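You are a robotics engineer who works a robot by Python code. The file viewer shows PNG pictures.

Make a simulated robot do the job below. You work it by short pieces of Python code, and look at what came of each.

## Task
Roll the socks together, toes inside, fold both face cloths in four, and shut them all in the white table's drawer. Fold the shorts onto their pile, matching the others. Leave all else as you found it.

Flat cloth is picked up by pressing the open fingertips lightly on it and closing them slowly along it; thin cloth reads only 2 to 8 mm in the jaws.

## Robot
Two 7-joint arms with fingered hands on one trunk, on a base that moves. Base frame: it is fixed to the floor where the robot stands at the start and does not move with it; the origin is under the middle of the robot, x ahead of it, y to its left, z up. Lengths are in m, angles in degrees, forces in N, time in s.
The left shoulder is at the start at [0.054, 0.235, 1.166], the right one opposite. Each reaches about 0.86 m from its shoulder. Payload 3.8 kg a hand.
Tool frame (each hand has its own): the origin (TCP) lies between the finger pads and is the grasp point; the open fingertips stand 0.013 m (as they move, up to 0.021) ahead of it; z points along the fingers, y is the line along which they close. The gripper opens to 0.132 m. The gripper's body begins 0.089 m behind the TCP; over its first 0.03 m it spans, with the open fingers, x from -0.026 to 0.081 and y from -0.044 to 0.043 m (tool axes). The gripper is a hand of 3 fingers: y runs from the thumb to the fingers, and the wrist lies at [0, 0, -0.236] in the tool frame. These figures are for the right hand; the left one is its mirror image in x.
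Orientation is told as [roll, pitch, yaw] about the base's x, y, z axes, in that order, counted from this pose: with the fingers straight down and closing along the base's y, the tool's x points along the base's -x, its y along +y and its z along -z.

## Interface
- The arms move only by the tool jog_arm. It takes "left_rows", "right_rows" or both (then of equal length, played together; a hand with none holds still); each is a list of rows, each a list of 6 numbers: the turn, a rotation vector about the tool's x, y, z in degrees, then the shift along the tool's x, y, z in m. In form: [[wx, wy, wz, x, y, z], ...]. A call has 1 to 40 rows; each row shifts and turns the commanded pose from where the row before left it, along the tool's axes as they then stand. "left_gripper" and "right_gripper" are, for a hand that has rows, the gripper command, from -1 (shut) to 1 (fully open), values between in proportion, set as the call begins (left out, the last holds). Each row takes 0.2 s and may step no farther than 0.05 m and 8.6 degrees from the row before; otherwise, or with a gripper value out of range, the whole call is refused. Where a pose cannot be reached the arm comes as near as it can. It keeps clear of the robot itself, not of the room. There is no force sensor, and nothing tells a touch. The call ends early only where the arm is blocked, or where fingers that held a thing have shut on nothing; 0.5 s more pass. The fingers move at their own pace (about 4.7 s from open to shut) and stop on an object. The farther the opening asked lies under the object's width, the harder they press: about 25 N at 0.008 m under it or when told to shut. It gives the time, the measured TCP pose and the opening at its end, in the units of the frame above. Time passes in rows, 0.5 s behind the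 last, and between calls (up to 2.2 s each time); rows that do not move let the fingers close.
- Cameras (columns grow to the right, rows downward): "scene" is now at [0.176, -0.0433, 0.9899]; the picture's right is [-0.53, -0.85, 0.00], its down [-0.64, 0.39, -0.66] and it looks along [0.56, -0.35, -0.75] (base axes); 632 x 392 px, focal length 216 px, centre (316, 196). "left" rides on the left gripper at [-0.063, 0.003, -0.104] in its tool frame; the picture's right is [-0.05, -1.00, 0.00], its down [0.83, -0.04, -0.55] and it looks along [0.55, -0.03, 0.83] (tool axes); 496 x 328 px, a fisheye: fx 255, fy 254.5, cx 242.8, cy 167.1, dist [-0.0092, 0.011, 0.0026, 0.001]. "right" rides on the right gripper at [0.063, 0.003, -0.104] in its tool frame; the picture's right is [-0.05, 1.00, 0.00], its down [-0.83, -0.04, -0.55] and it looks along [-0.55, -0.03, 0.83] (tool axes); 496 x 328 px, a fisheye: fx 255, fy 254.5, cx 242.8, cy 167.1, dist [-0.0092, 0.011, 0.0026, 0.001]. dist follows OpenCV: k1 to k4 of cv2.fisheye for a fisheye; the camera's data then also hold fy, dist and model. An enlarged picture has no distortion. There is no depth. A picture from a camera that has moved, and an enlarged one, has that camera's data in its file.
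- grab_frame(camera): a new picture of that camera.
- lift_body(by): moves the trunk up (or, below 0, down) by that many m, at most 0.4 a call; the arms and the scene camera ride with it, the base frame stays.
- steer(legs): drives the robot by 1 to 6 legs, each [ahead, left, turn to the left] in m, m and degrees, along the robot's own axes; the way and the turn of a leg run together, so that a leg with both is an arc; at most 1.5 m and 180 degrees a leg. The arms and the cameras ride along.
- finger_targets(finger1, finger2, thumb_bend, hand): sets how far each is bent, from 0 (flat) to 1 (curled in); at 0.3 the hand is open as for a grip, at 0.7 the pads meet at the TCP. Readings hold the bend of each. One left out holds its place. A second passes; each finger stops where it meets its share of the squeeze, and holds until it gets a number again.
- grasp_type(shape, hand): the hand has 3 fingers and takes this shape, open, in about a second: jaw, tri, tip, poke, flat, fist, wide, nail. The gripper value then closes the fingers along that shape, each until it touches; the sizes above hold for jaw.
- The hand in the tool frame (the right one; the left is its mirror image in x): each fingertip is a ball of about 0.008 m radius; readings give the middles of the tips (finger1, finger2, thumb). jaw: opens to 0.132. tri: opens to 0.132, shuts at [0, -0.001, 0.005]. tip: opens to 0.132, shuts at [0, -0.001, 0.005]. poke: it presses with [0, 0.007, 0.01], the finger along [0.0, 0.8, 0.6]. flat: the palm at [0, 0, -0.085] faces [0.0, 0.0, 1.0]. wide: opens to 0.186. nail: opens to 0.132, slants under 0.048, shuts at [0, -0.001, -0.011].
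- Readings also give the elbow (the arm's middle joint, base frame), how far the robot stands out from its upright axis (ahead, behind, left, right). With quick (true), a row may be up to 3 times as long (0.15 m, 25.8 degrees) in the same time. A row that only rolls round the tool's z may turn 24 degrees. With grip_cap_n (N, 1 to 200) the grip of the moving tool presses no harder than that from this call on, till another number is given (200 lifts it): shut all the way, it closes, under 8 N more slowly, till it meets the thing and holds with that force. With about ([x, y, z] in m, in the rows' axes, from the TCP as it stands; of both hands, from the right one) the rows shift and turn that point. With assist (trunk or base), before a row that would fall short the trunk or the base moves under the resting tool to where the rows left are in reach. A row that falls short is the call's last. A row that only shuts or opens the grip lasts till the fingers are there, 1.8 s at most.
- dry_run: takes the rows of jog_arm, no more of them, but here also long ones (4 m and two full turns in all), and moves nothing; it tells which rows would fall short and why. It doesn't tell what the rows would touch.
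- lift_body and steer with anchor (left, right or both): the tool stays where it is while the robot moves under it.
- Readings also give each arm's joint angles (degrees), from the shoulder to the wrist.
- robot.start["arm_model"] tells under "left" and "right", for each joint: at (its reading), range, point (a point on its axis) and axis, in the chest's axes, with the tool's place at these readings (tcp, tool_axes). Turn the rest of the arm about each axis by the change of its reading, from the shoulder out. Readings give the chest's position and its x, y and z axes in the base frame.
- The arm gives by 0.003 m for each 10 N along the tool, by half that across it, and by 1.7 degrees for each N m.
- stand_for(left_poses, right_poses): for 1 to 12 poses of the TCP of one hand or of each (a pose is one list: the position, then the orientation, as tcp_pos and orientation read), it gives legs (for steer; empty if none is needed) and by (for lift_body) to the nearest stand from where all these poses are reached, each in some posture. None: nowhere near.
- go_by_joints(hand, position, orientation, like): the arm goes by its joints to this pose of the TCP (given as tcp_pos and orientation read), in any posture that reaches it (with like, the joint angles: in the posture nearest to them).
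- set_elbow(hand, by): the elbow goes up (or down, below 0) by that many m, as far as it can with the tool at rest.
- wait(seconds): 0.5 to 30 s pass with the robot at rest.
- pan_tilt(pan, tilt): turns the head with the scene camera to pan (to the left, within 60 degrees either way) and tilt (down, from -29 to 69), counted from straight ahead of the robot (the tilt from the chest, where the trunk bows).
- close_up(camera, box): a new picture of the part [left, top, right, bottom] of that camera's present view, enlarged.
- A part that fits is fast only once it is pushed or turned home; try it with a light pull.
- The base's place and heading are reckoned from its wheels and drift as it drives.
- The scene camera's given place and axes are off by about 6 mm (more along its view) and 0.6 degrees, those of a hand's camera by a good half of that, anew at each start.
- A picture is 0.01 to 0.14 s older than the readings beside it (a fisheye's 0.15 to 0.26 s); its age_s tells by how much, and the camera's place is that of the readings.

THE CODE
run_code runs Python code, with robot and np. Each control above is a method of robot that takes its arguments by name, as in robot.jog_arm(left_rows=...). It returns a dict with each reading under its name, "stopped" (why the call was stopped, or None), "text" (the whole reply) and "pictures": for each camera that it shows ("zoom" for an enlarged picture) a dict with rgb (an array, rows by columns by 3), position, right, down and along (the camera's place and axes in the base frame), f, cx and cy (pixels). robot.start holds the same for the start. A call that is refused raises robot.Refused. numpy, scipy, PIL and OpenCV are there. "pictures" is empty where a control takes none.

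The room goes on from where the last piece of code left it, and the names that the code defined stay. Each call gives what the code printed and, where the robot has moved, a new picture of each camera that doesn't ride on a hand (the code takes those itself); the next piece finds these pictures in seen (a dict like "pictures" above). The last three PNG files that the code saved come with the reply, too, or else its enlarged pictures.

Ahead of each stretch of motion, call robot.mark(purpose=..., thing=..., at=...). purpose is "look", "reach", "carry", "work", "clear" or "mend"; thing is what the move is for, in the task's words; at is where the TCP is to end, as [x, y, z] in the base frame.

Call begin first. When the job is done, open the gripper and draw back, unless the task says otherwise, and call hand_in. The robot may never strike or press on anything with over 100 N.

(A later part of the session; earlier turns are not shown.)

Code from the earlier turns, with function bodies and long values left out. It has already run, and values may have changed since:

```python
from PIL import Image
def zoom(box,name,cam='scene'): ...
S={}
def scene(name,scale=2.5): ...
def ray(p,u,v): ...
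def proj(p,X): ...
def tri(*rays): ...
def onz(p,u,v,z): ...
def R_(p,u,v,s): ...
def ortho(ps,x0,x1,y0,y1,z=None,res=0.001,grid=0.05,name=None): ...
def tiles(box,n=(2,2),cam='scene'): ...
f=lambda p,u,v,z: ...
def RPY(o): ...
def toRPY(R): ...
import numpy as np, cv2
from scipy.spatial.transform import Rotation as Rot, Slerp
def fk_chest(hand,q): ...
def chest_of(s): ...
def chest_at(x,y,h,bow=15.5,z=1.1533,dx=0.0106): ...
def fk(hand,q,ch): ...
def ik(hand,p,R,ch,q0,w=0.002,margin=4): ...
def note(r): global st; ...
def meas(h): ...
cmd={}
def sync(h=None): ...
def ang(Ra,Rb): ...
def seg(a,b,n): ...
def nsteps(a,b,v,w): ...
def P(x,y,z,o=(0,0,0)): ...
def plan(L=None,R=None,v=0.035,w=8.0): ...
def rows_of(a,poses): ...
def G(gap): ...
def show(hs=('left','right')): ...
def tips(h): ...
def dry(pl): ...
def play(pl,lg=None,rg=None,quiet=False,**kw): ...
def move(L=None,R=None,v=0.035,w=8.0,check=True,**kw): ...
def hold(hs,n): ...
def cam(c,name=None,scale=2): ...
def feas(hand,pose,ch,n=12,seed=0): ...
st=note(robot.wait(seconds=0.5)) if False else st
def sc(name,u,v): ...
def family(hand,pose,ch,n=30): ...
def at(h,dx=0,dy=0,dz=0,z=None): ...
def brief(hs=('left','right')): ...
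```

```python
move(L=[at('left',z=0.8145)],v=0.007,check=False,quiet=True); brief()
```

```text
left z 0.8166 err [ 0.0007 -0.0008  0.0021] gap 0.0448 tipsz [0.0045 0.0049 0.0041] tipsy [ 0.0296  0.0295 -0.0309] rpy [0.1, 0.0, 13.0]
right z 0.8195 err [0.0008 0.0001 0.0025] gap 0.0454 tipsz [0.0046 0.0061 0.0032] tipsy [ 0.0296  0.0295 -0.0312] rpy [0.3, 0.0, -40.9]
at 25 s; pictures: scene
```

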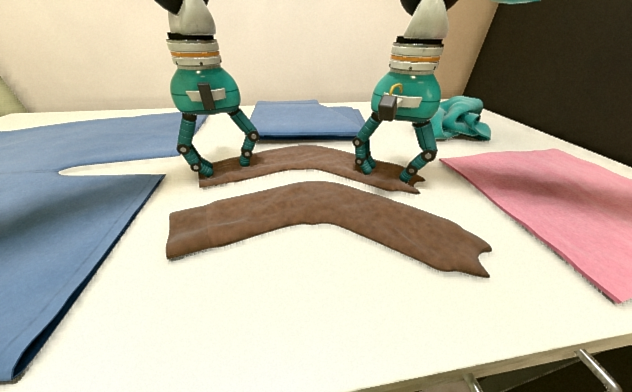

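```python
def toolshift(h,x=0,y=0,z=0): return (cmd[h][0]+cmd[h][1]@np.array([x,y,z]),cmd[h][1])
robot.mark(purpose="reach",thing="far sock",at=list(toolshift('right',y=0.014)[0]))
pl=plan(L=[toolshift('left',y=-0.014)],R=[toolshift('right',y=0.014)],v=0.002)
for h in pl: pl[h]+= [pl[h][-1]]*3
play(pl,lg=-1,rg=-1); brief()
cam('left','l3');cam('right','r3');zoom([170,110,470,236],'z')
```

```text
left tcp [ 0.7076 -0.3061  0.8177] rpy [0.1, 0.0, 13.0] err [ 0.0005 -0.0005  0.0032] 0.1 gap 0.0 bend [0.7, 0.7, 0.7] q [93.3, 34.9, -80.6, 72.7, -93.6, 78.1, -19.5] elb [0.527, -0.0781, 1.1171]
right tcp [ 0.6533 -0.5516  0.8206] rpy [0.2, -0.1, -40.9] err [0.0011 0.0008 0.0036] 0.2 gap 0.0 bend [0.69, 0.69, 0.7] q [79.9, 54.8, -69.1, 96.9, 79.4, -82.6, 10.2] elb [0.4779, -0.791, 1.0988]
t 27.8 base [0.1547, -0.3737, 0.1] out [0.64, 0.28, 0.37, 0.48] chest [0.1681, -0.3753, 1.1522] stopped None
left z 0.8177 err [ 0.0005 -0.0005  0.0032] gap 0.0 tipsz [0.006  0.0061 0.0044] tipsy [ 0.0065  0.0072 -0.0104] rpy [0.1, 0.0, 13.0]
right z 0.8206 err [0.0011 0.0008 0.0036] gap 0.0 tipsz [0.006  0.0055 0.0048] tipsy [ 0.0084  0.0083 -0.0075] rpy [0.2, -0.1, -40.9]
at 29 s; pictures: scene, l3.png, r3.png, z.png
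```

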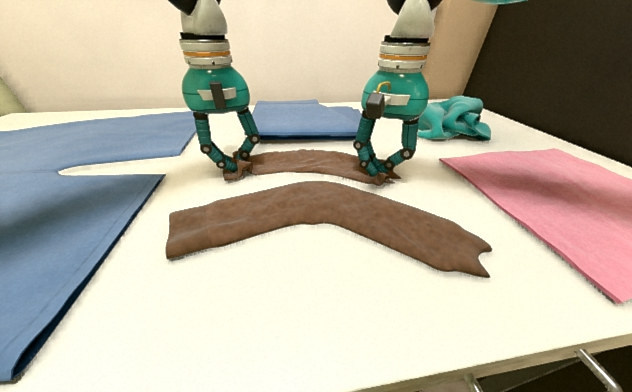

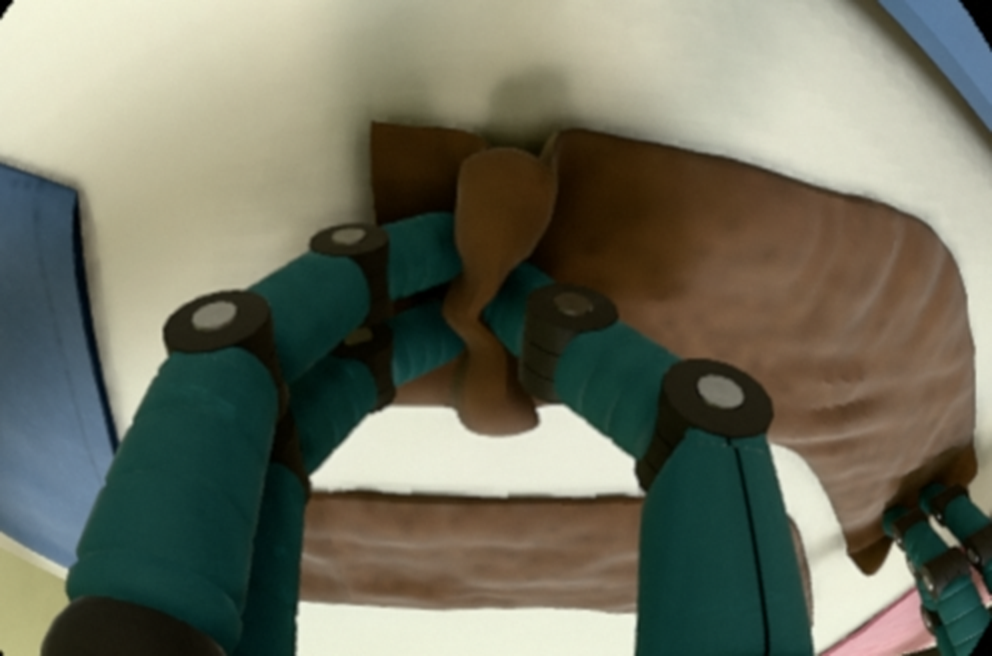

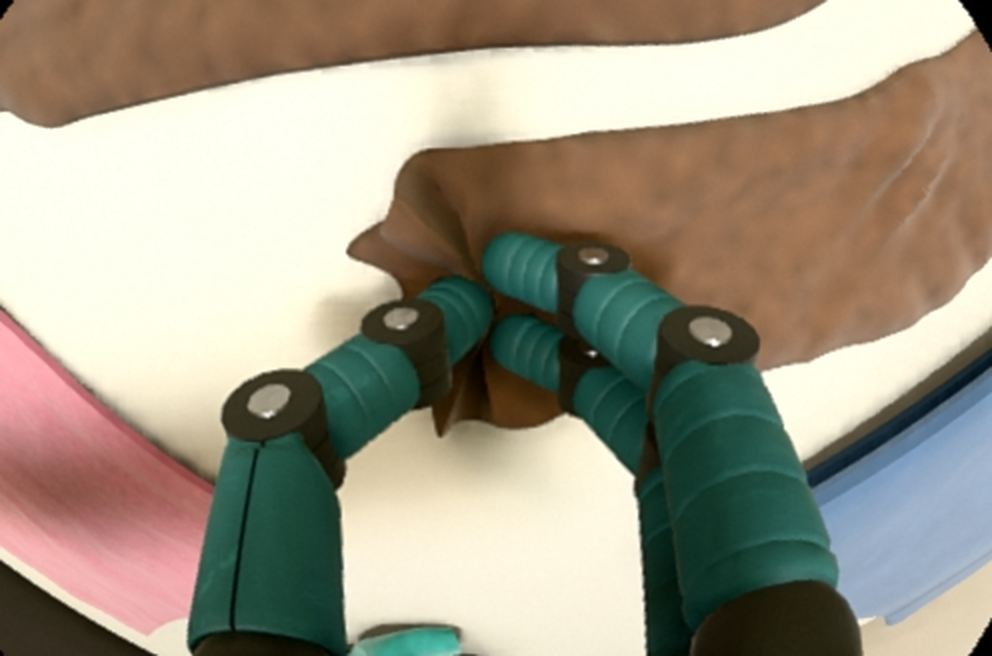

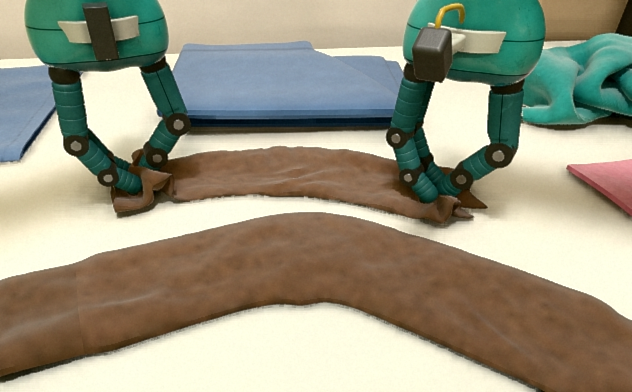

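```python
robot.mark(purpose="carry",thing="far sock",at=[0.51,-0.55,0.83])
move(L=[at('left',z=0.845),at('left',dx=-0.04,dy=-0.003,z=0.885)],R=[at('right',z=0.845),at('right',dx=-0.045,dy=0.005,z=0.885)],v=0.012)
cam('left','l3');cam('right','r3');zoom([150,80,510,300],'z')
```

```text
DRY(9): every row is in reach
left tcp [ 0.6681 -0.3091  0.8853] rpy [0.2, -0.1, 13.0] err [ 0.001  -0.0005  0.0003] 0.2 gap 0.0 bend [0.71, 0.72, 0.7] q [97.6, 41.4, -78.1, 87.5, -90.6, 83.6, -10.6] elb [0.5229, -0.0511, 1.156]
right tcp [ 0.6073 -0.5482  0.8846] rpy [-0.1, 0.0, -41.0] err [ 0.0001 -0.0008 -0.0004] 0.1 gap 0.0 bend [0.71, 0.72, 0.7] q [83.4, 60.9, -66.3, 110.5, 84.9, -87.9, 18.6] elb [0.467, -0.8111, 1.135]
t 31.2 base [0.1547, -0.3737, 0.1] out [0.6, 0.28, 0.39, 0.5] chest [0.168, -0.3757, 1.1536] stopped None
at 32 s; pictures: scene, l3.png, r3.png, z.png
```

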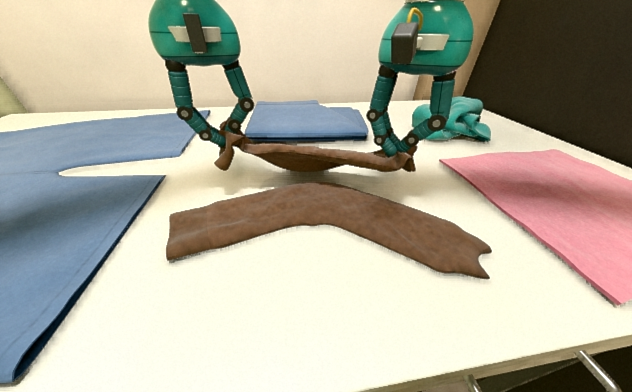

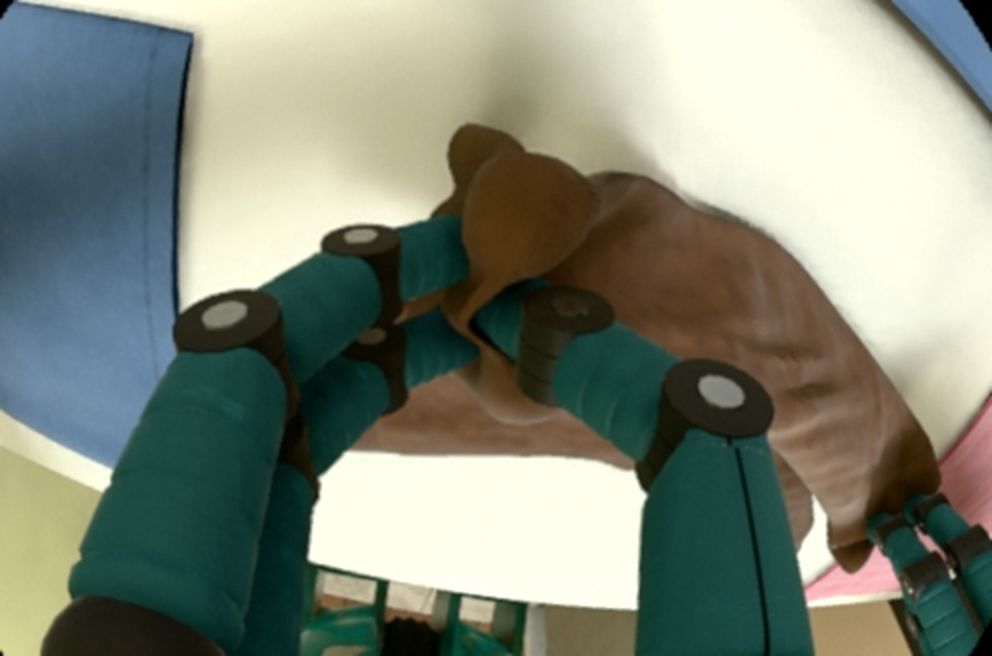

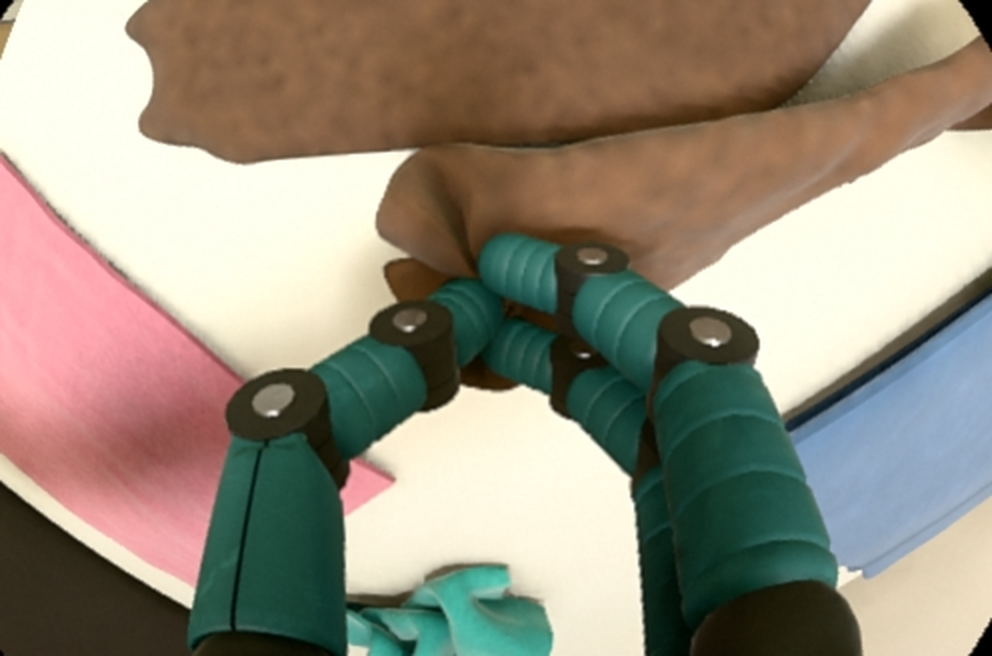

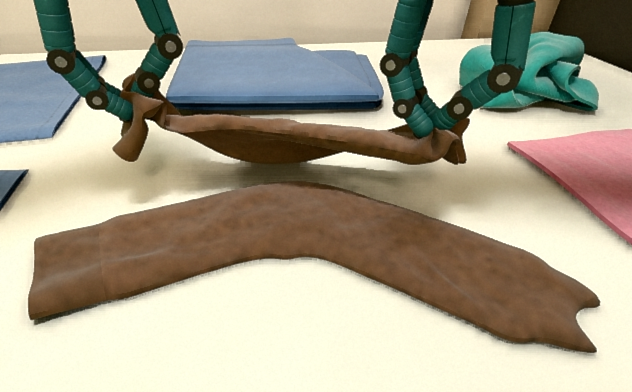

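```python
oL=cmd['left'][1]; oR=cmd['right'][1]
move(L=[P(0.598,-0.290,0.875,oL),P(0.585,-0.292,0.852,oL),P(0.576,-0.303,0.829,oL)],R=[P(0.529,-0.535,0.875,oR),P(0.516,-0.537,0.852,oR),P(0.507,-0.548,0.832,oR)],v=[0.015,0.008,0.006])
cam('left','l3');cam('right','r3');zoom([130,120,530,368],'z')
```

```text
DRY(15): every row is in reach
left tcp [ 0.5777 -0.3037  0.8283] rpy [0.2, 0.0, 13.0] err [ 0.0017 -0.0007 -0.0007] 0.2 gap 0.0 bend [0.71, 0.72, 0.7] q [91.9, 45.4, -82.7, 107.8, -98.5, 78.2, 5.6] elb [0.511, -0.021, 1.131]
right tcp [ 0.5073 -0.5485  0.8309] rpy [-0.2, 0.1, -41.0] err [ 0.0003 -0.0005 -0.0011] 0.2 gap 0.0 bend [0.71, 0.72, 0.7] q [75.0, 64.4, -70.6, 129.9, 75.0, -83.7, 33.6] elb [0.4411, -0.837, 1.1081]
t 36.3 base [0.1547, -0.3737, 0.1] out [0.51, 0.28, 0.42, 0.53] chest [0.1683, -0.3757, 1.1534] stopped None
at 37 s; pictures: scene, l3.png, r3.png, z.png
```

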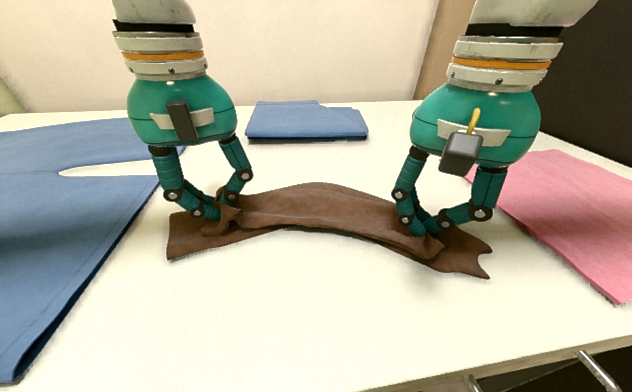

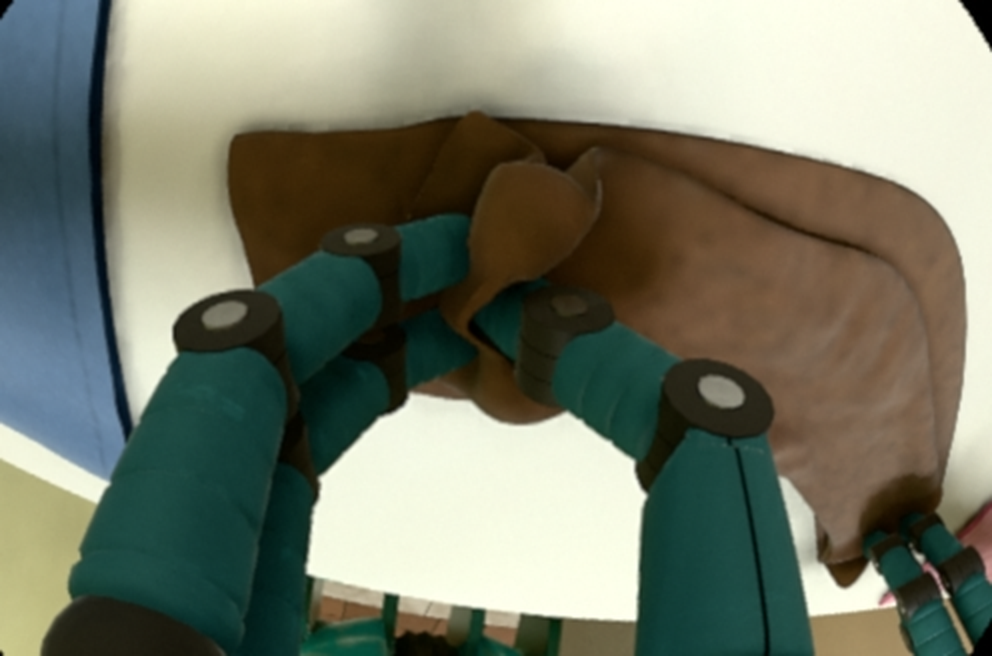

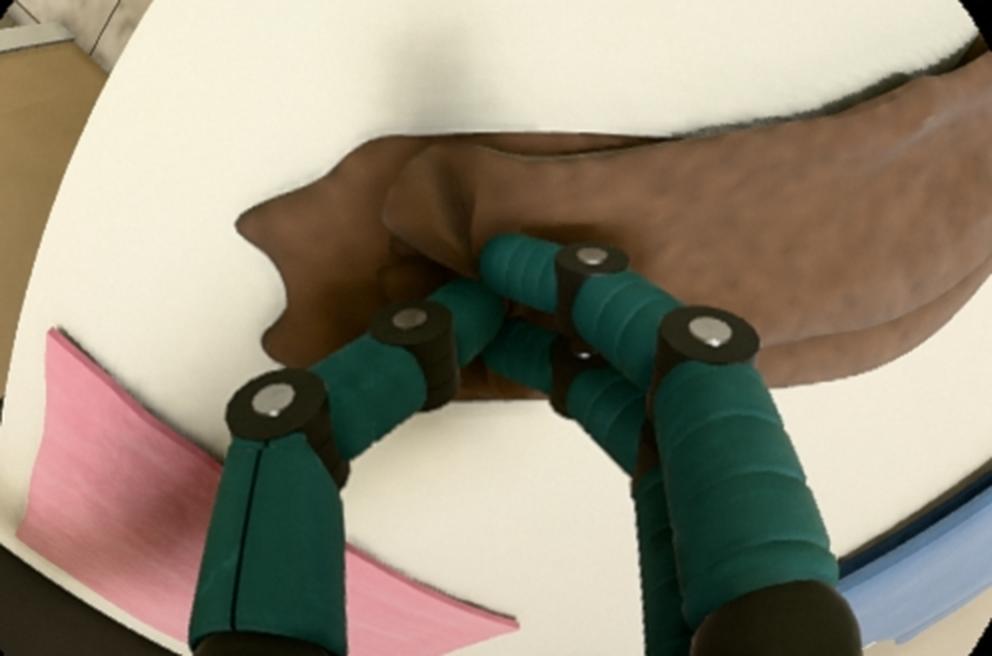

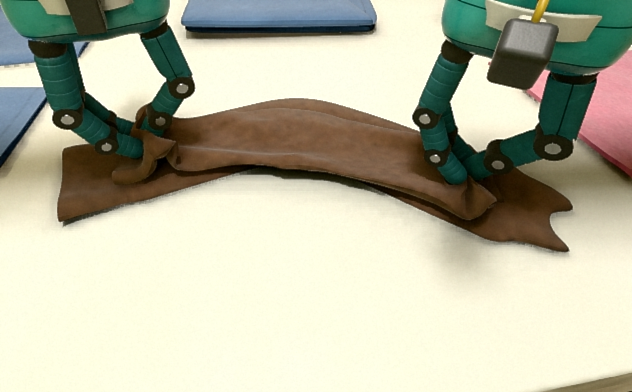

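```python
robot.mark(purpose="clear",thing="socks",at=[0.50,-0.57,0.87])
move(L=[at('left',dx=0.004,z=0.821)],R=[at('right',dx=0.004,z=0.824)],v=0.005,check=False,quiet=True); brief()
```

```text
left z 0.8211 err [ 0.0009 -0.0003  0.0001] gap 0.0 tipsz [0.0053 0.0057 0.0034] tipsy [ 0.0048  0.0039 -0.0072] rpy [0.2, 0.0, 13.0]
right z 0.8231 err [ 0.0003 -0.001  -0.0009] gap 0.0 tipsz [0.0064 0.0056 0.0041] tipsy [ 0.0051  0.0037 -0.0062] rpy [-0.2, 0.0, -41.0]
at 37 s; pictures: scene
```

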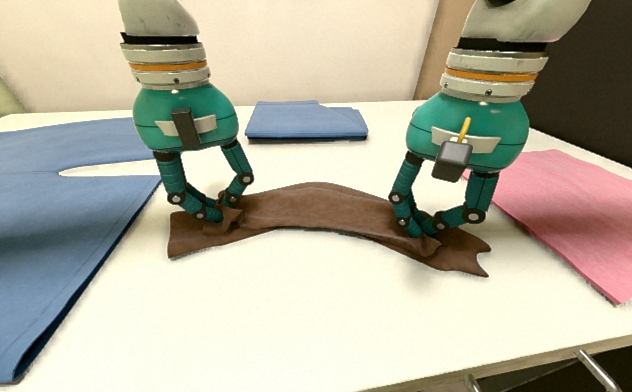

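```python
a=toolshift('left',y=0.022); b=toolshift('right',y=-0.022); a[0][2]=0.8205; b[0][2]=0.8215
b0=toolshift('right',y=-0.002); b0[0][2]=0.8215
pl=plan(L=[toolshift('left',y=0.002),a],R=[b0,b],v=[0.004,0.0022])
for h in pl: pl[h]+= [pl[h][-1]]*1
play(pl,lg=G(0.055),rg=G(0.055),quiet=True); brief()
move(L=[at('left',z=0.86)],R=[at('right',z=0.86)],v=0.015,check=False,quiet=True)
cam('left','l3');cam('right','r3');zoom([130,120,530,368],'z')
```

```text
left z 0.8213 err [ 0.0005 -0.0006  0.0008] gap 0.0551 tipsz [0.0052 0.0053 0.0041] tipsy [ 0.0355  0.0353 -0.037 ] rpy [0.2, 0.0, 13.0]
right z 0.8211 err [ 0.0001 -0.0006 -0.0004] gap 0.0343 tipsz [0.0047 0.0042 0.0031] tipsy [ 0.0293  0.0272 -0.0213] rpy [-0.1, 0.0, -41.0]
at 41 s; pictures: scene, l3.png, r3.png, z.png
```

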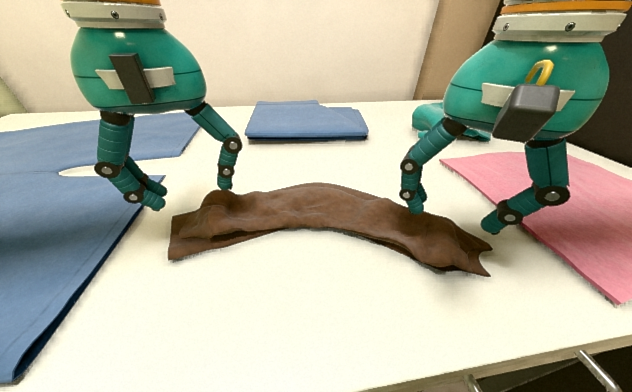

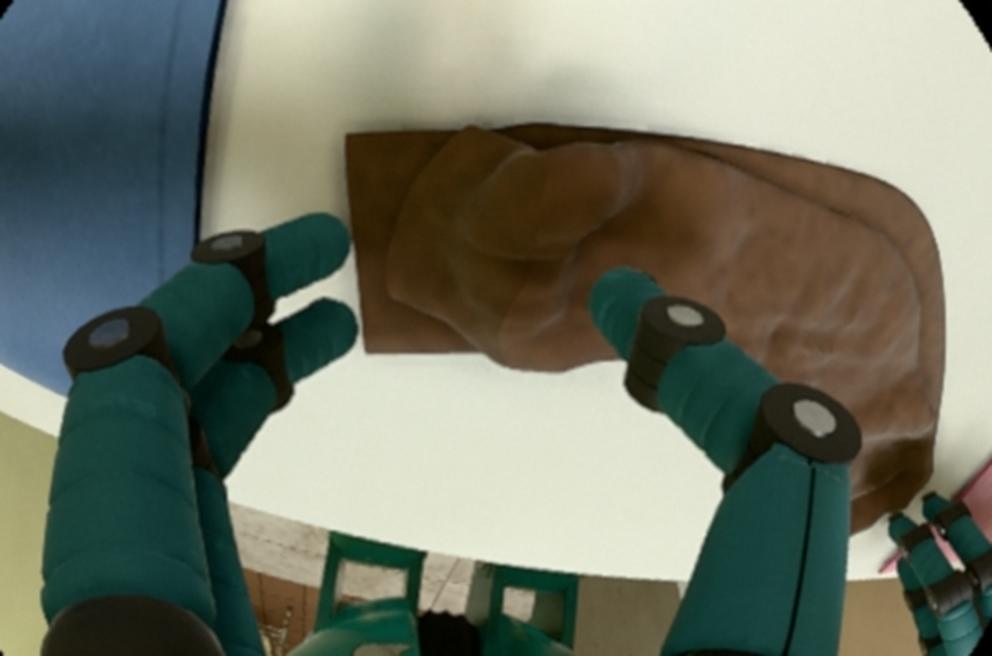

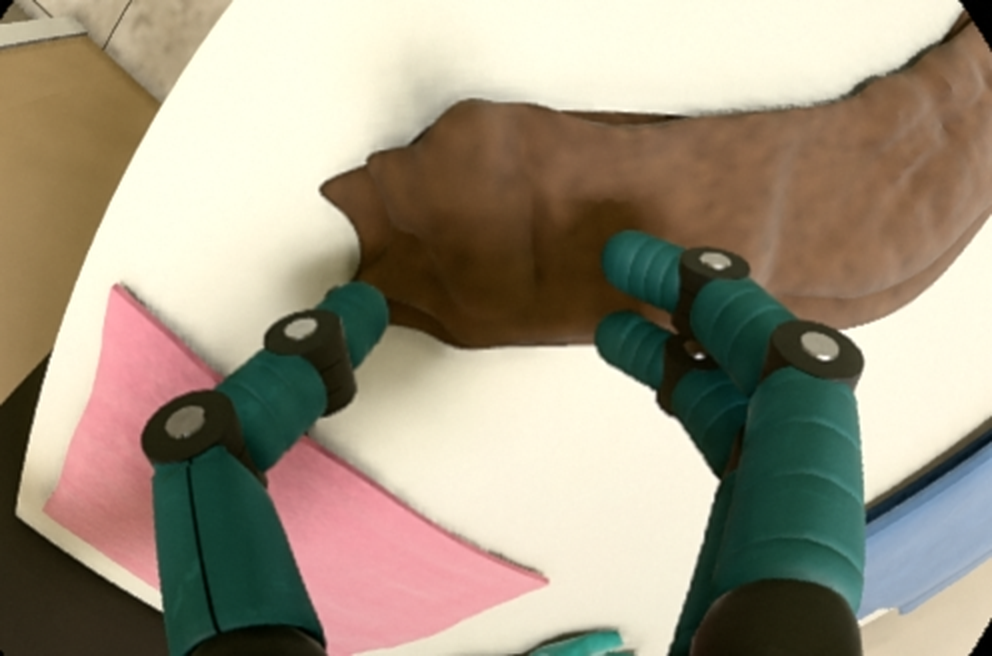

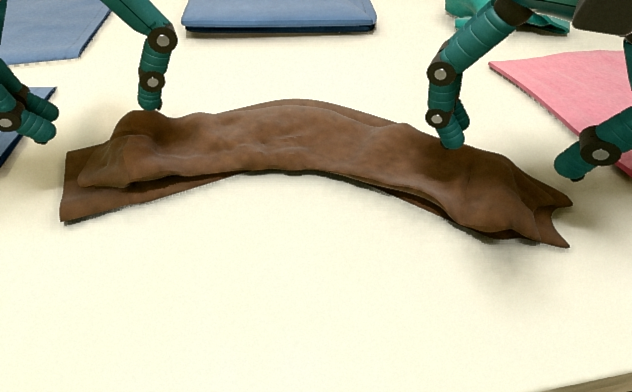

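```python
def toolpt(h,p,u,v,xp):
    o,d=ray(p,u,v); t,R=meas(h); o=R.T@(o-t); d=R.T@d
    return o+d*(xp-o[0])/d[0]
for nm,(u,v),xp in [('thumb distal',(297,327),0.0095),('thumb mid',(183,421),0.011),('f distal',(714,260),0.0215),('f mid',(820,346),0.023),('ftip',(632,258),0.012),('thumbtip',(360,310),0)]:
    print(nm,toolpt('right',S['r3'],u/2,v/2,xp))
print(st['right_fingertips'],st['right_finger_gap'])
def RT(yaw,th,lean=0): return RPY((0,0,yaw))@Rot.from_euler('y',lean,degrees=True).as_matrix()@Rot.from_euler('x',th,degrees=True).as_matrix()
ch=chest_of(st)
for h in ('left','right'):
  for (x,y,yaw) in [(0.49,-0.575,-41),(0.58,-0.46,-15),(0.58,-0.33,13)]:
    q=st[h+'_joint angles']
    for th in (0,-35,0,35,65):
        q,e=ik(h,np.array([x,y,0.825]),RT(yaw,th),ch,q)
        print(h,x,y,yaw,th,q.round(),round(e,3),fk(h,q,ch)[2][3].round(2))
_=ortho(tiles([140,160,520,300],(3,1)),0.40,0.72,-0.70,-0.18,z=0.811,res=0.0005,name='map')
```

```text
thumb distal [ 0.0095 -0.0394 -0.016 ]
thumb mid [ 0.011  -0.0517 -0.0471]
f distal [ 0.0215  0.0466 -0.0168]
f mid [ 0.023   0.0518 -0.0492]
ftip [0.012  0.0355 0.0043]
thumbtip [ 0.     -0.0316  0.006 ]
[[0.012, 0.034, 0.0054], [-0.0117, 0.0355, 0.0055], [-0.0002, -0.037, 0.0043]] 0.054
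left 0.49 -0.575 -41 0 [103.  -1. -83.  76. -96.  80. -33.] 0.0 [ 0.5  -0.28  1.11]
left 0.49 -0.575 -41 -35 [ 108.  -19.  -90.   62. -107.  100.  -28.] 0.018 [ 0.44 -0.37  1.12]
left 0.49 -0.575 -41 0 [  98.   -2.  -78.   75. -103.   86.  -34.] 0.0 [ 0.5  -0.28  1.09]
left 0.49 -0.575 -41 35 [ 79.  10. -64.  79. -91.  73. -56.] 0.0 [ 0.5  -0.19  1.01]
left 0.49 -0.575 -41 65 [ 65.   7. -51.  65. -74.  75. -83.] 0.0 [ 0.45 -0.17  0.95]
left 0.58 -0.46 -15 0 [ 98.  19. -83.  85. -96.  80. -19.] 0.0 [ 0.53 -0.17  1.12]
left 0.58 -0.46 -15 -35 [106.  -8. -94.  54. -98. 103. -22.] 0.0 [ 0.48 -0.32  1.12]
left 0.58 -0.46 -15 0 [ 96.  19. -80.  85. -99.  82. -19.] 0.0 [ 0.53 -0.17  1.11]
left 0.58 -0.46 -15 35 [ 76.  34. -66.  93. -91.  60. -39.] 0.0 [ 0.5  -0.05  1.03]
left 0.58 -0.46 -15 65 [ 56.  30. -48.  84. -72.  58. -72.] 0.0 [ 0.43 -0.04  0.94]
left 0.58 -0.33 13 0 [ 92.  41. -83. 104. -99.  79.   7.] 0.0 [ 0.52 -0.04  1.12]
left 0.58 -0.33 13 -35 [ 99.  15. -91.  73. -91. 106.   2.] 0.0 [ 0.53 -0.19  1.12]
left 0.58 -0.33 13 0 [  89.   40.  -79.  104. -101.   82.    6.] 0.0 [ 0.52 -0.04  1.11]
left 0.58 -0.33 13 35 [  70.   59.  -70.  118. -107.   46.   -5.] 0.0 [0.44 0.07 1.07]
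left 0.58 -0.33 13 65 [ 38.  56. -46. 111. -80.  30. -54.] 0.0 [0.34 0.1  0.97]
right 0.49 -0.575 -41 0 [ 72.  70. -70. 134.  73. -81.  32.] 0.0 [ 0.42 -0.86  1.11]
right 0.49 -0.575 -41 -35 [  4.  45.  -2. 140.  56. -79. -10.] 0.011 [ 0.18 -0.84  0.92]
right 0.49 -0.575 -41 0 [  42.   51.  -32.  133.   62. -111.   20.] 0.0 [ 0.37 -0.83  0.97]
right 0.49 -0.575 -41 35 [  80.   47.  -76.  107.   90. -111.   31.] 0.0 [ 0.49 -0.75  1.08]
right 0.49 -0.575 -41 65 [  98.   26. -113.   78.  116. -111.   19.] 0.0 [ 0.53 -0.62  1.12]
right 0.58 -0.46 -15 0 [ 84.  46. -73. 109.  77. -85.   5.] 0.0 [ 0.5  -0.75  1.1 ]
right 0.58 -0.46 -15 -35 [ 63.  65. -63. 120.  75. -47.  -9.] 0.0 [ 0.41 -0.85  1.07]
right 0.58 -0.46 -15 0 [ 85.  47. -75. 109.  78. -84.   5.] 0.0 [ 0.5  -0.75  1.1 ]
right 0.58 -0.46 -15 35 [  94.   23.  -86.   80.   84. -110.    4.] 0.0 [ 0.53 -0.6   1.1 ]
right 0.58 -0.46 -15 65 [ 107.  -10. -138.   40.  122. -111.  -17.] 0.0 [ 0.48 -0.44  1.1 ]
right 0.58 -0.33 13 0 [ 91.  25. -76.  92.  78. -85. -17.] 0.0 [ 0.53 -0.62  1.09]
right 0.58 -0.33 13 -35 [ 71.  39. -62.  99.  87. -62. -38.] 0.0 [ 0.48 -0.73  1.02]
right 0.58 -0.33 13 0 [ 90.  25. -75.  92.  77. -87. -17.] 0.0 [ 0.53 -0.62  1.09]
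right 0.58 -0.33 13 35 [ 100.    1.  -88.   66.   75. -108.  -17.] 0.0 [ 0.5  -0.48  1.1 ]
right 0.58 -0.33 13 65 [ 108.  -19. -118.   43.   92. -111.  -24.] 0.024 [ 0.44 -0.39  1.1 ]
at 41 s; pictures: map.png
```

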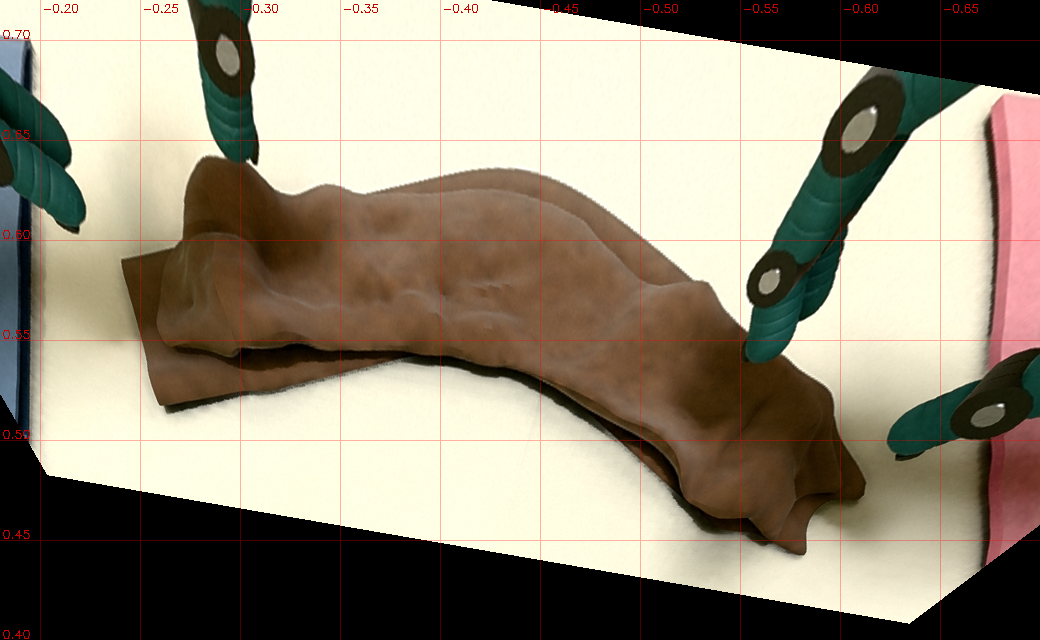

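```python
n=onz(S['r3'],358/2,240/2,0.808); e1=onz(S['r3'],560/2,112/2,0.81); e2=onz(S['r3'],560/2,345/2,0.81)
print(n,e1,e2,(e1+e2)/2)
def sdir(yaw): return np.array([-np.sin(np.radians(yaw)),np.cos(np.radians(yaw)),0])
yaw=-41
c=n+sdir(yaw)*(0.037-0.007); print(c)
robot.mark(purpose="reach",thing="toes of both socks",at=[c[0],c[1],0.816])
move(L=[P(0.57,-0.24,0.89,(0,0,5)),P(0.56,-0.19,0.92,(0,0,0))],R=[P(c[0],c[1],0.84,RT(yaw,-5)),P(c[0],c[1],0.8165,RT(yaw,-5))],v=[0.02,0.012]); brief(('right',))
cam('right','r3');zoom([330,160,560,302],'z')
```

```text
[ 0.4678 -0.5966  0.808 ] [ 0.482  -0.5212  0.81  ] [ 0.5455 -0.575   0.81  ] [ 0.5137 -0.5481  0.81  ]
[ 0.4875 -0.574   0.808 ]
DRY(8): every row is in reach
left tcp [ 0.5603 -0.1905  0.9201] rpy [0.1, 0.0, -0.2] err [ 0.0003 -0.0005  0.0001] 0.2 gap 0.0551 bend [0.53, 0.54, 0.53] q [94.8, 69.7, -76.7, 121.9, -87.4, 81.9, -17.3] elb [0.445, 0.0818, 1.1971]
right tcp [ 0.4877 -0.5742  0.8193] rpy [4.3, -0.1, -41.0] err [ 0.0002 -0.0002  0.0028] 0.7 gap 0.0545 bend [0.54, 0.53, 0.54] q [68.1, 72.3, -69.6, 136.4, 68.8, -77.2, 32.3] elb [0.4021, -0.8721, 1.112]
t 43.3 base [0.1547, -0.3737, 0.1] out [0.49, 0.28, 0.53, 0.56] chest [0.1676, -0.3754, 1.154] stopped None
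right z 0.8193 err [ 0.0002 -0.0002  0.0028] gap 0.0545 tipsz [0.0054 0.0048 0.0043] tipsy [ 0.034   0.0374 -0.037 ] rpy [4.3, -0.1, -41.0]
at 43 s; pictures: scene, r3.png, z.png
```

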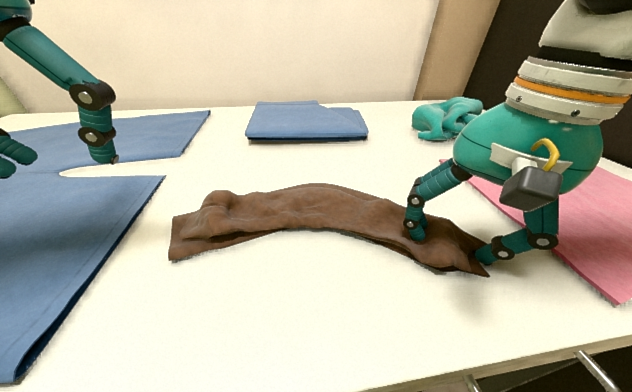

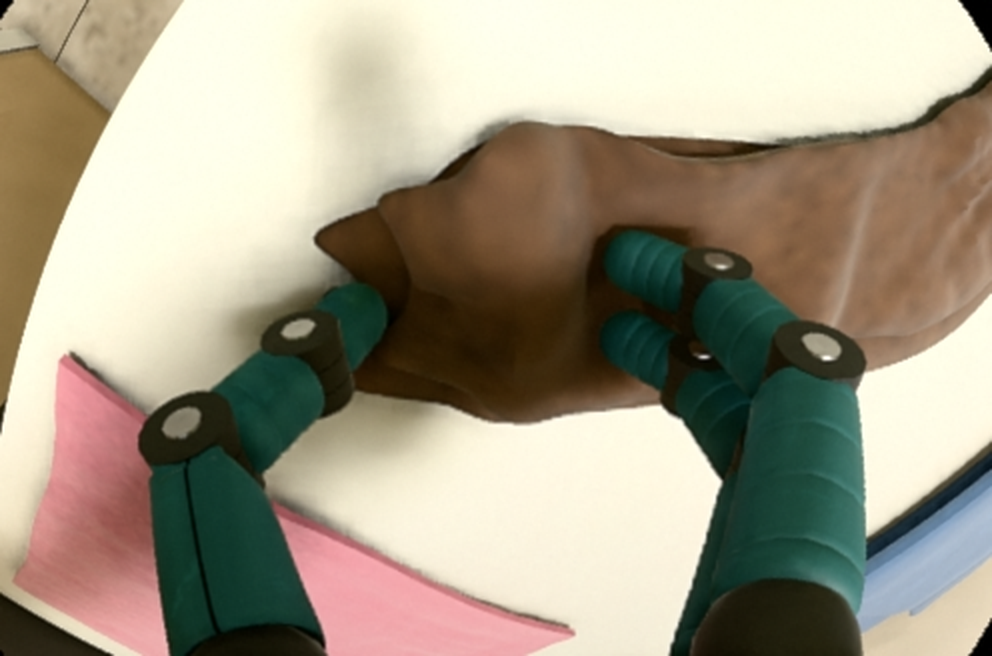

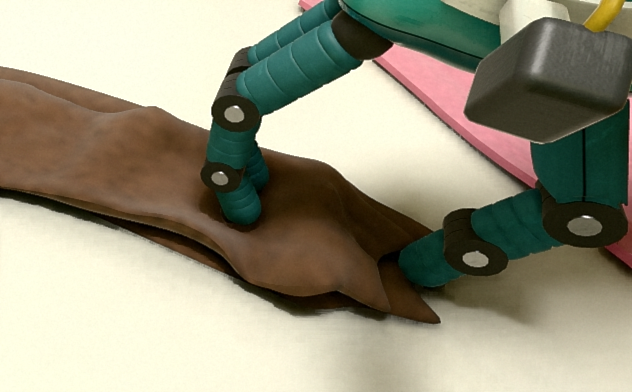

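```python
robot.mark(purpose="work",thing="socks (roll from the toes)",at=[0.53,-0.53,0.84])
c1=c+sdir(yaw)*0.02
pl=plan(R=[P(c1[0],c1[1],0.8160,RT(yaw,-2))],v=0.002); pl['right']+=[pl['right'][-1]]*3
play(pl,rg=-1,quiet=True); brief(('right',))
c2=c1+sdir(yaw)*0.008
move(R=[P(c2[0],c2[1],0.848,RT(yaw,15))],v=0.008,w=5)
cam('right','r3');zoom([330,160,560,302],'z')
```

```text
right z 0.8194 err [0.0017 0.0009 0.0034] gap 0.0 tipsz [0.0046 0.0046 0.0051] tipsy [ 0.0052  0.0051 -0.0112] rpy [2.8, -0.2, -40.7]
DRY(5): every row is in reach
right tcp [ 0.5059 -0.5533  0.8474] rpy [-14.9, 0.0, -41.1] err [ 0.     -0.0005 -0.0006] 0.1 gap 0.0 bend [0.71, 0.71, 0.69] q [81.8, 56.7, -72.8, 120.6, 86.2, -96.6, 33.1] elb [0.4758, -0.7959, 1.1121]
t 48.3 base [0.1547, -0.3737, 0.1] out [0.49, 0.28, 0.53, 0.49] chest [0.1684, -0.3758, 1.1531] stopped None
at 48 s; pictures: scene, r3.png, z.png
```

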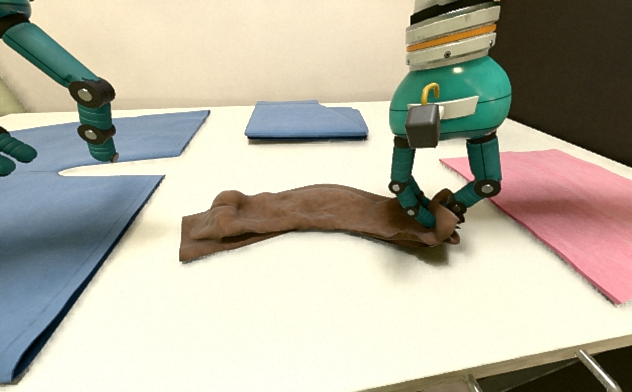

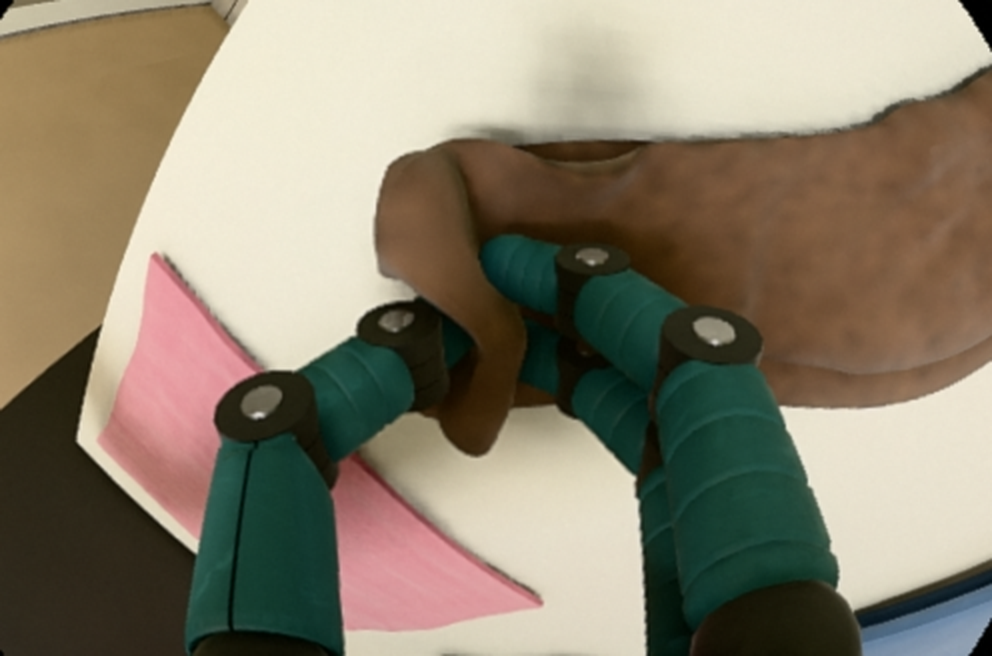

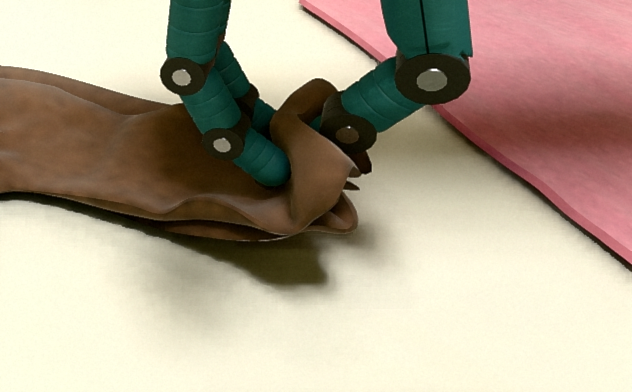

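```python
s_=sdir(yaw)
def PP(c,z,R): return (np.array([c[0],c[1],z]),R)
move(R=[PP(c2+s_*0.018,0.868,RT(yaw,35)),PP(c2+s_*0.040,0.862,RT(yaw,52)),PP(c2+s_*0.052,0.840,RT(yaw,56))],v=0.008,w=5)
cam('right','r3');zoom([280,140,510,282],'z')
```

```text
DRY(12): every row is in reach
right tcp [ 0.5398 -0.5142  0.8388] rpy [-56.0, -0.2, -41.0] err [-0.0002 -0.0006 -0.0012] 0.2 gap 0.0 bend [0.72, 0.71, 0.69] q [106.0, 18.4, -115.8, 66.4, 122.2, -106.8, 11.7] elb [0.5351, -0.5681, 1.147]
t 51.2 base [0.1547, -0.3737, 0.1] out [0.57, 0.28, 0.53, 0.31] chest [0.1687, -0.3756, 1.1527] stopped None
at 51 s; pictures: scene, r3.png, z.png
```

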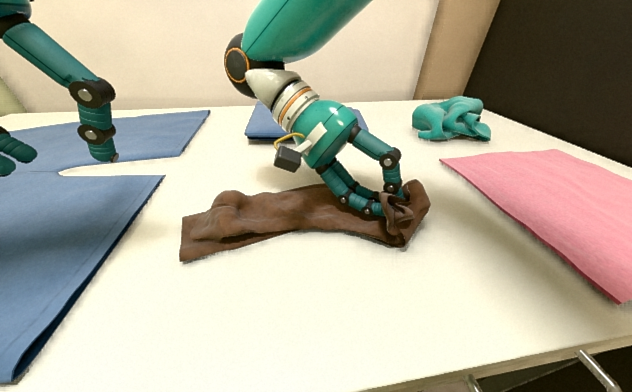

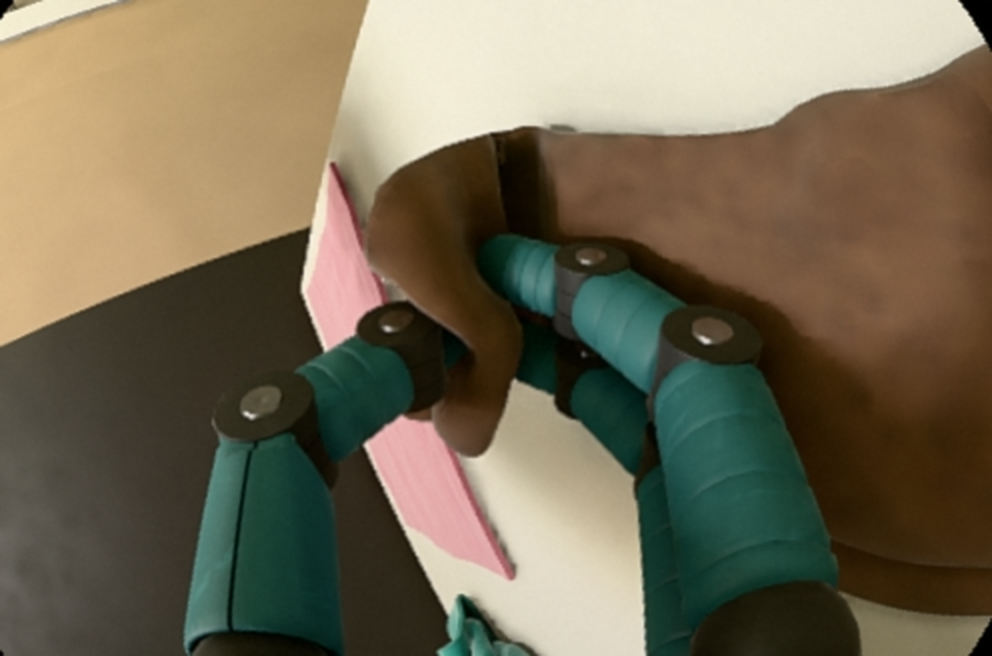

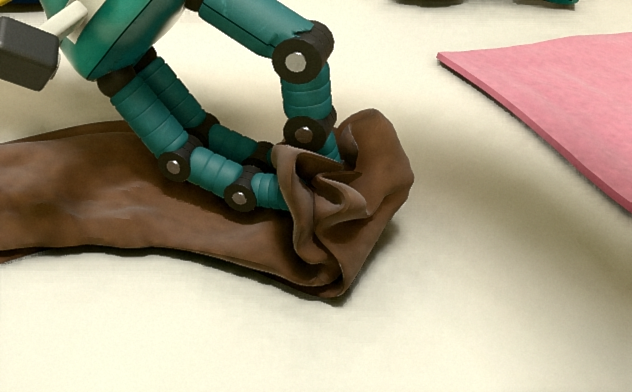

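```python
c3=c2+s_*0.052+sdir(-33)*0.022
move(R=[PP(c3,0.838,RT(-37,56))],v=0.008,w=5,quiet=True)
c4=c3+sdir(-33)*0.035
pl=plan(R=[PP(c3+sdir(-33)*0.004,0.846,RT(-37,54)),PP(c4,0.856,RT(-37,48)),PP(c4+sdir(-33)*0.01,0.89,RT(-37,30))],v=[0.002,0.008,0.012],w=5)
dry(pl); play(pl,rg=G(0.05))
cam('right','r3');zoom([280,140,510,282],'z')
```

```text
DRY(3): every row is in reach
DRY(14): every row is in reach
right tcp [ 0.5765 -0.4581  0.8893] rpy [-30.2, 0.0, -37.1] err [ 0.     -0.0007 -0.0007] 0.2 gap 0.0502 bend [0.54, 0.55, 0.55] q [116.7, 29.0, -107.1, 82.7, 117.9, -90.5, 15.3] elb [0.533, -0.6051, 1.227]
t 55.5 base [0.1547, -0.3737, 0.1] out [0.54, 0.28, 0.53, 0.31] chest [0.1688, -0.3758, 1.1522] stopped None
at 56 s; pictures: scene, r3.png, z.png
```

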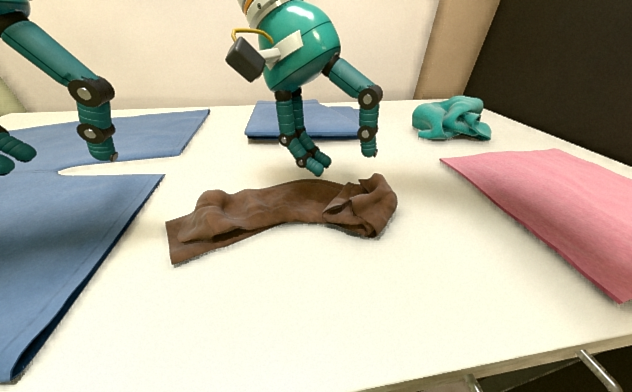

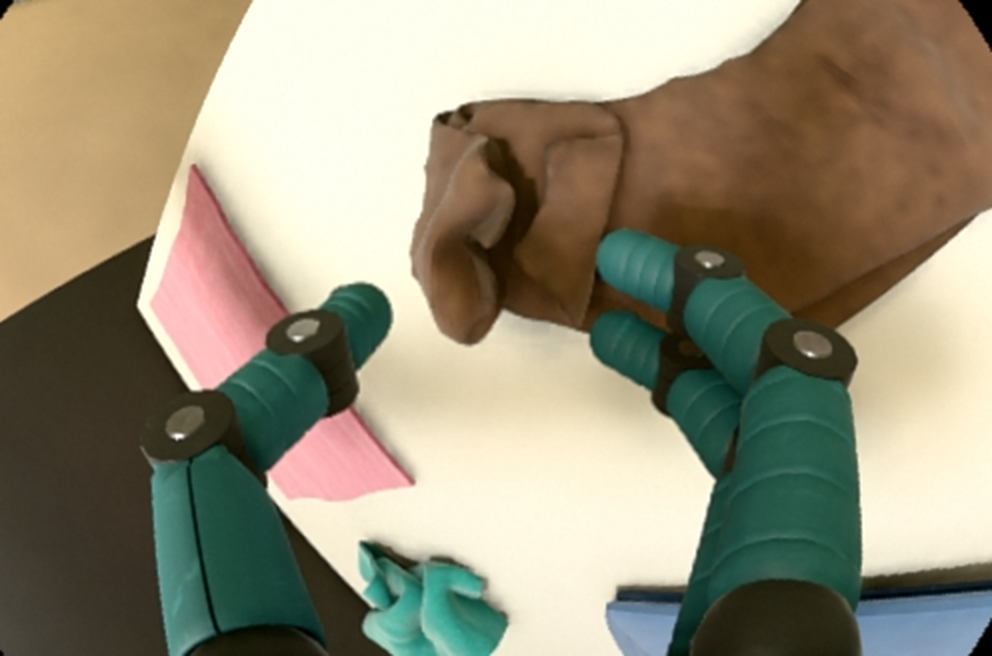

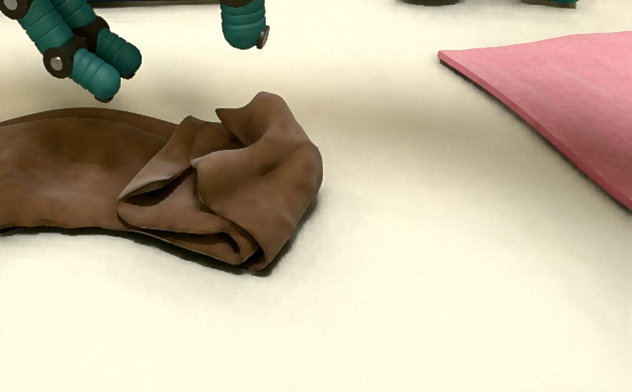

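```python
def maps(x0,x1,y0,y1,z,res=0.0005,box=None,n=(2,1),cams=('right',),name='map',grid=0.02):
    ims=[ortho(cam(c),x0,x1,y0,y1,z=z,res=res,grid=grid) for c in cams]
    p=cam('scene')
    uv=proj(p,np.array([[x,y,z] for x in (x0,x1) for y in (y0,y1)]))
    box=[max(0,uv[:,0].min()),max(0,uv[:,1].min()),min(632,uv[:,0].max()),min(392,uv[:,1].max())]
    ims.append(ortho([p]+tiles(box,n),x0,x1,y0,y1,z=z,res=res,grid=grid))
    Image.fromarray(np.hstack(ims)).save(name+'.png')
maps(0.44,0.70,-0.60,-0.20,0.815,res=0.0005)
zr=S['r3']
```

```text
at 56 s; pictures: map.png
```

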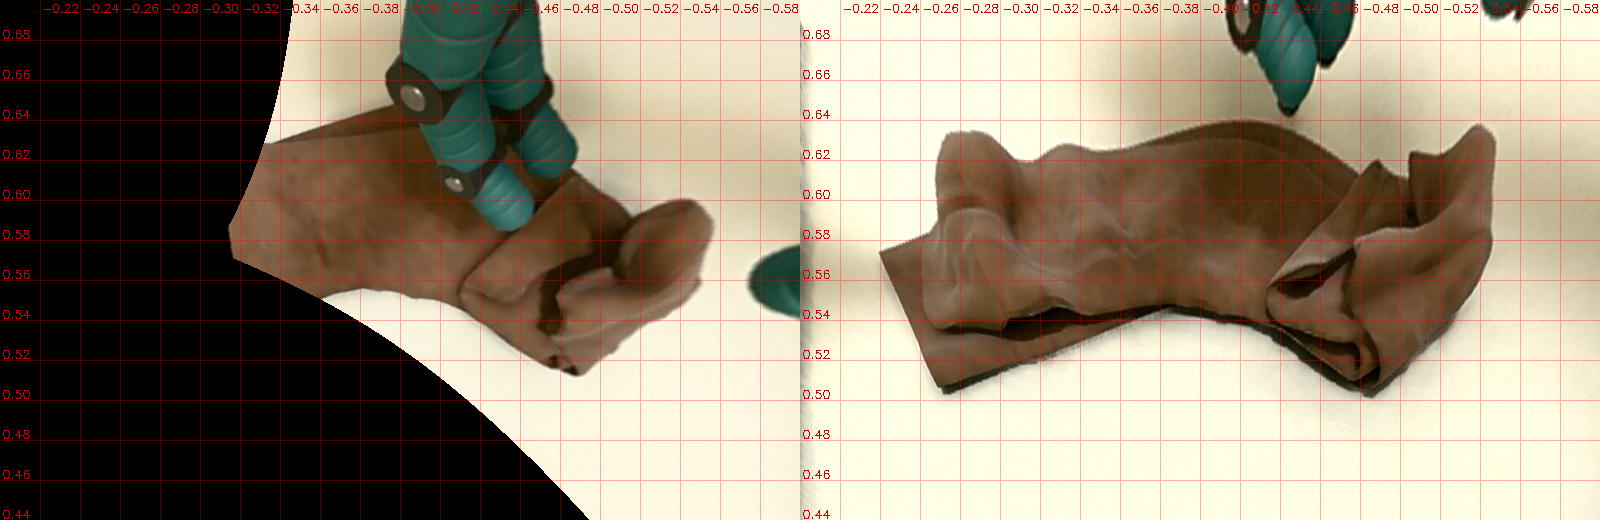

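```python
def from_thumb(t,yaw,th,g):
    R=RT(yaw,th); return (np.array(t)+R@np.array([0,g/2+0.008,-0.0045]),R)
robot.mark(purpose="work",thing="socks (roll from the toes)",at=[0.562,-0.487,0.82])
yaw=-40; cb=np.array([0.562,-0.487,0.0]); t0=cb-sdir(yaw)*0.046; t0[2]=0.812
g0=0.078
A=from_thumb(t0,yaw,-6,g0)
move(R=[PP(A[0],0.87,RT(yaw,0)),A],v=0.010,w=6,rg=G(g0)); print(tips('right'))
cam('right','r3');zoom([280,140,510,282],'z')
```

```text
DRY(11): every row is in reach
right tcp [ 0.5623 -0.4875  0.8219] rpy [6.1, -0.1, -39.8] err [ 0.0001 -0.0007  0.0005] 0.2 gap 0.0772 bend [0.47, 0.46, 0.47] q [110.6, 54.1, -111.7, 119.1, 81.7, -50.6, 38.9] elb [0.5009, -0.748, 1.2281]
t 58.2 base [0.1548, -0.3737, 0.1] out [0.49, 0.28, 0.53, 0.45] chest [0.168, -0.376, 1.1536] stopped None
[[ 0.5826 -0.4436  0.8209]
 [ 0.6014 -0.4591  0.8213]
 [ 0.5327 -0.5247  0.8132]]
at 59 s; pictures: scene, r3.png, z.png
```

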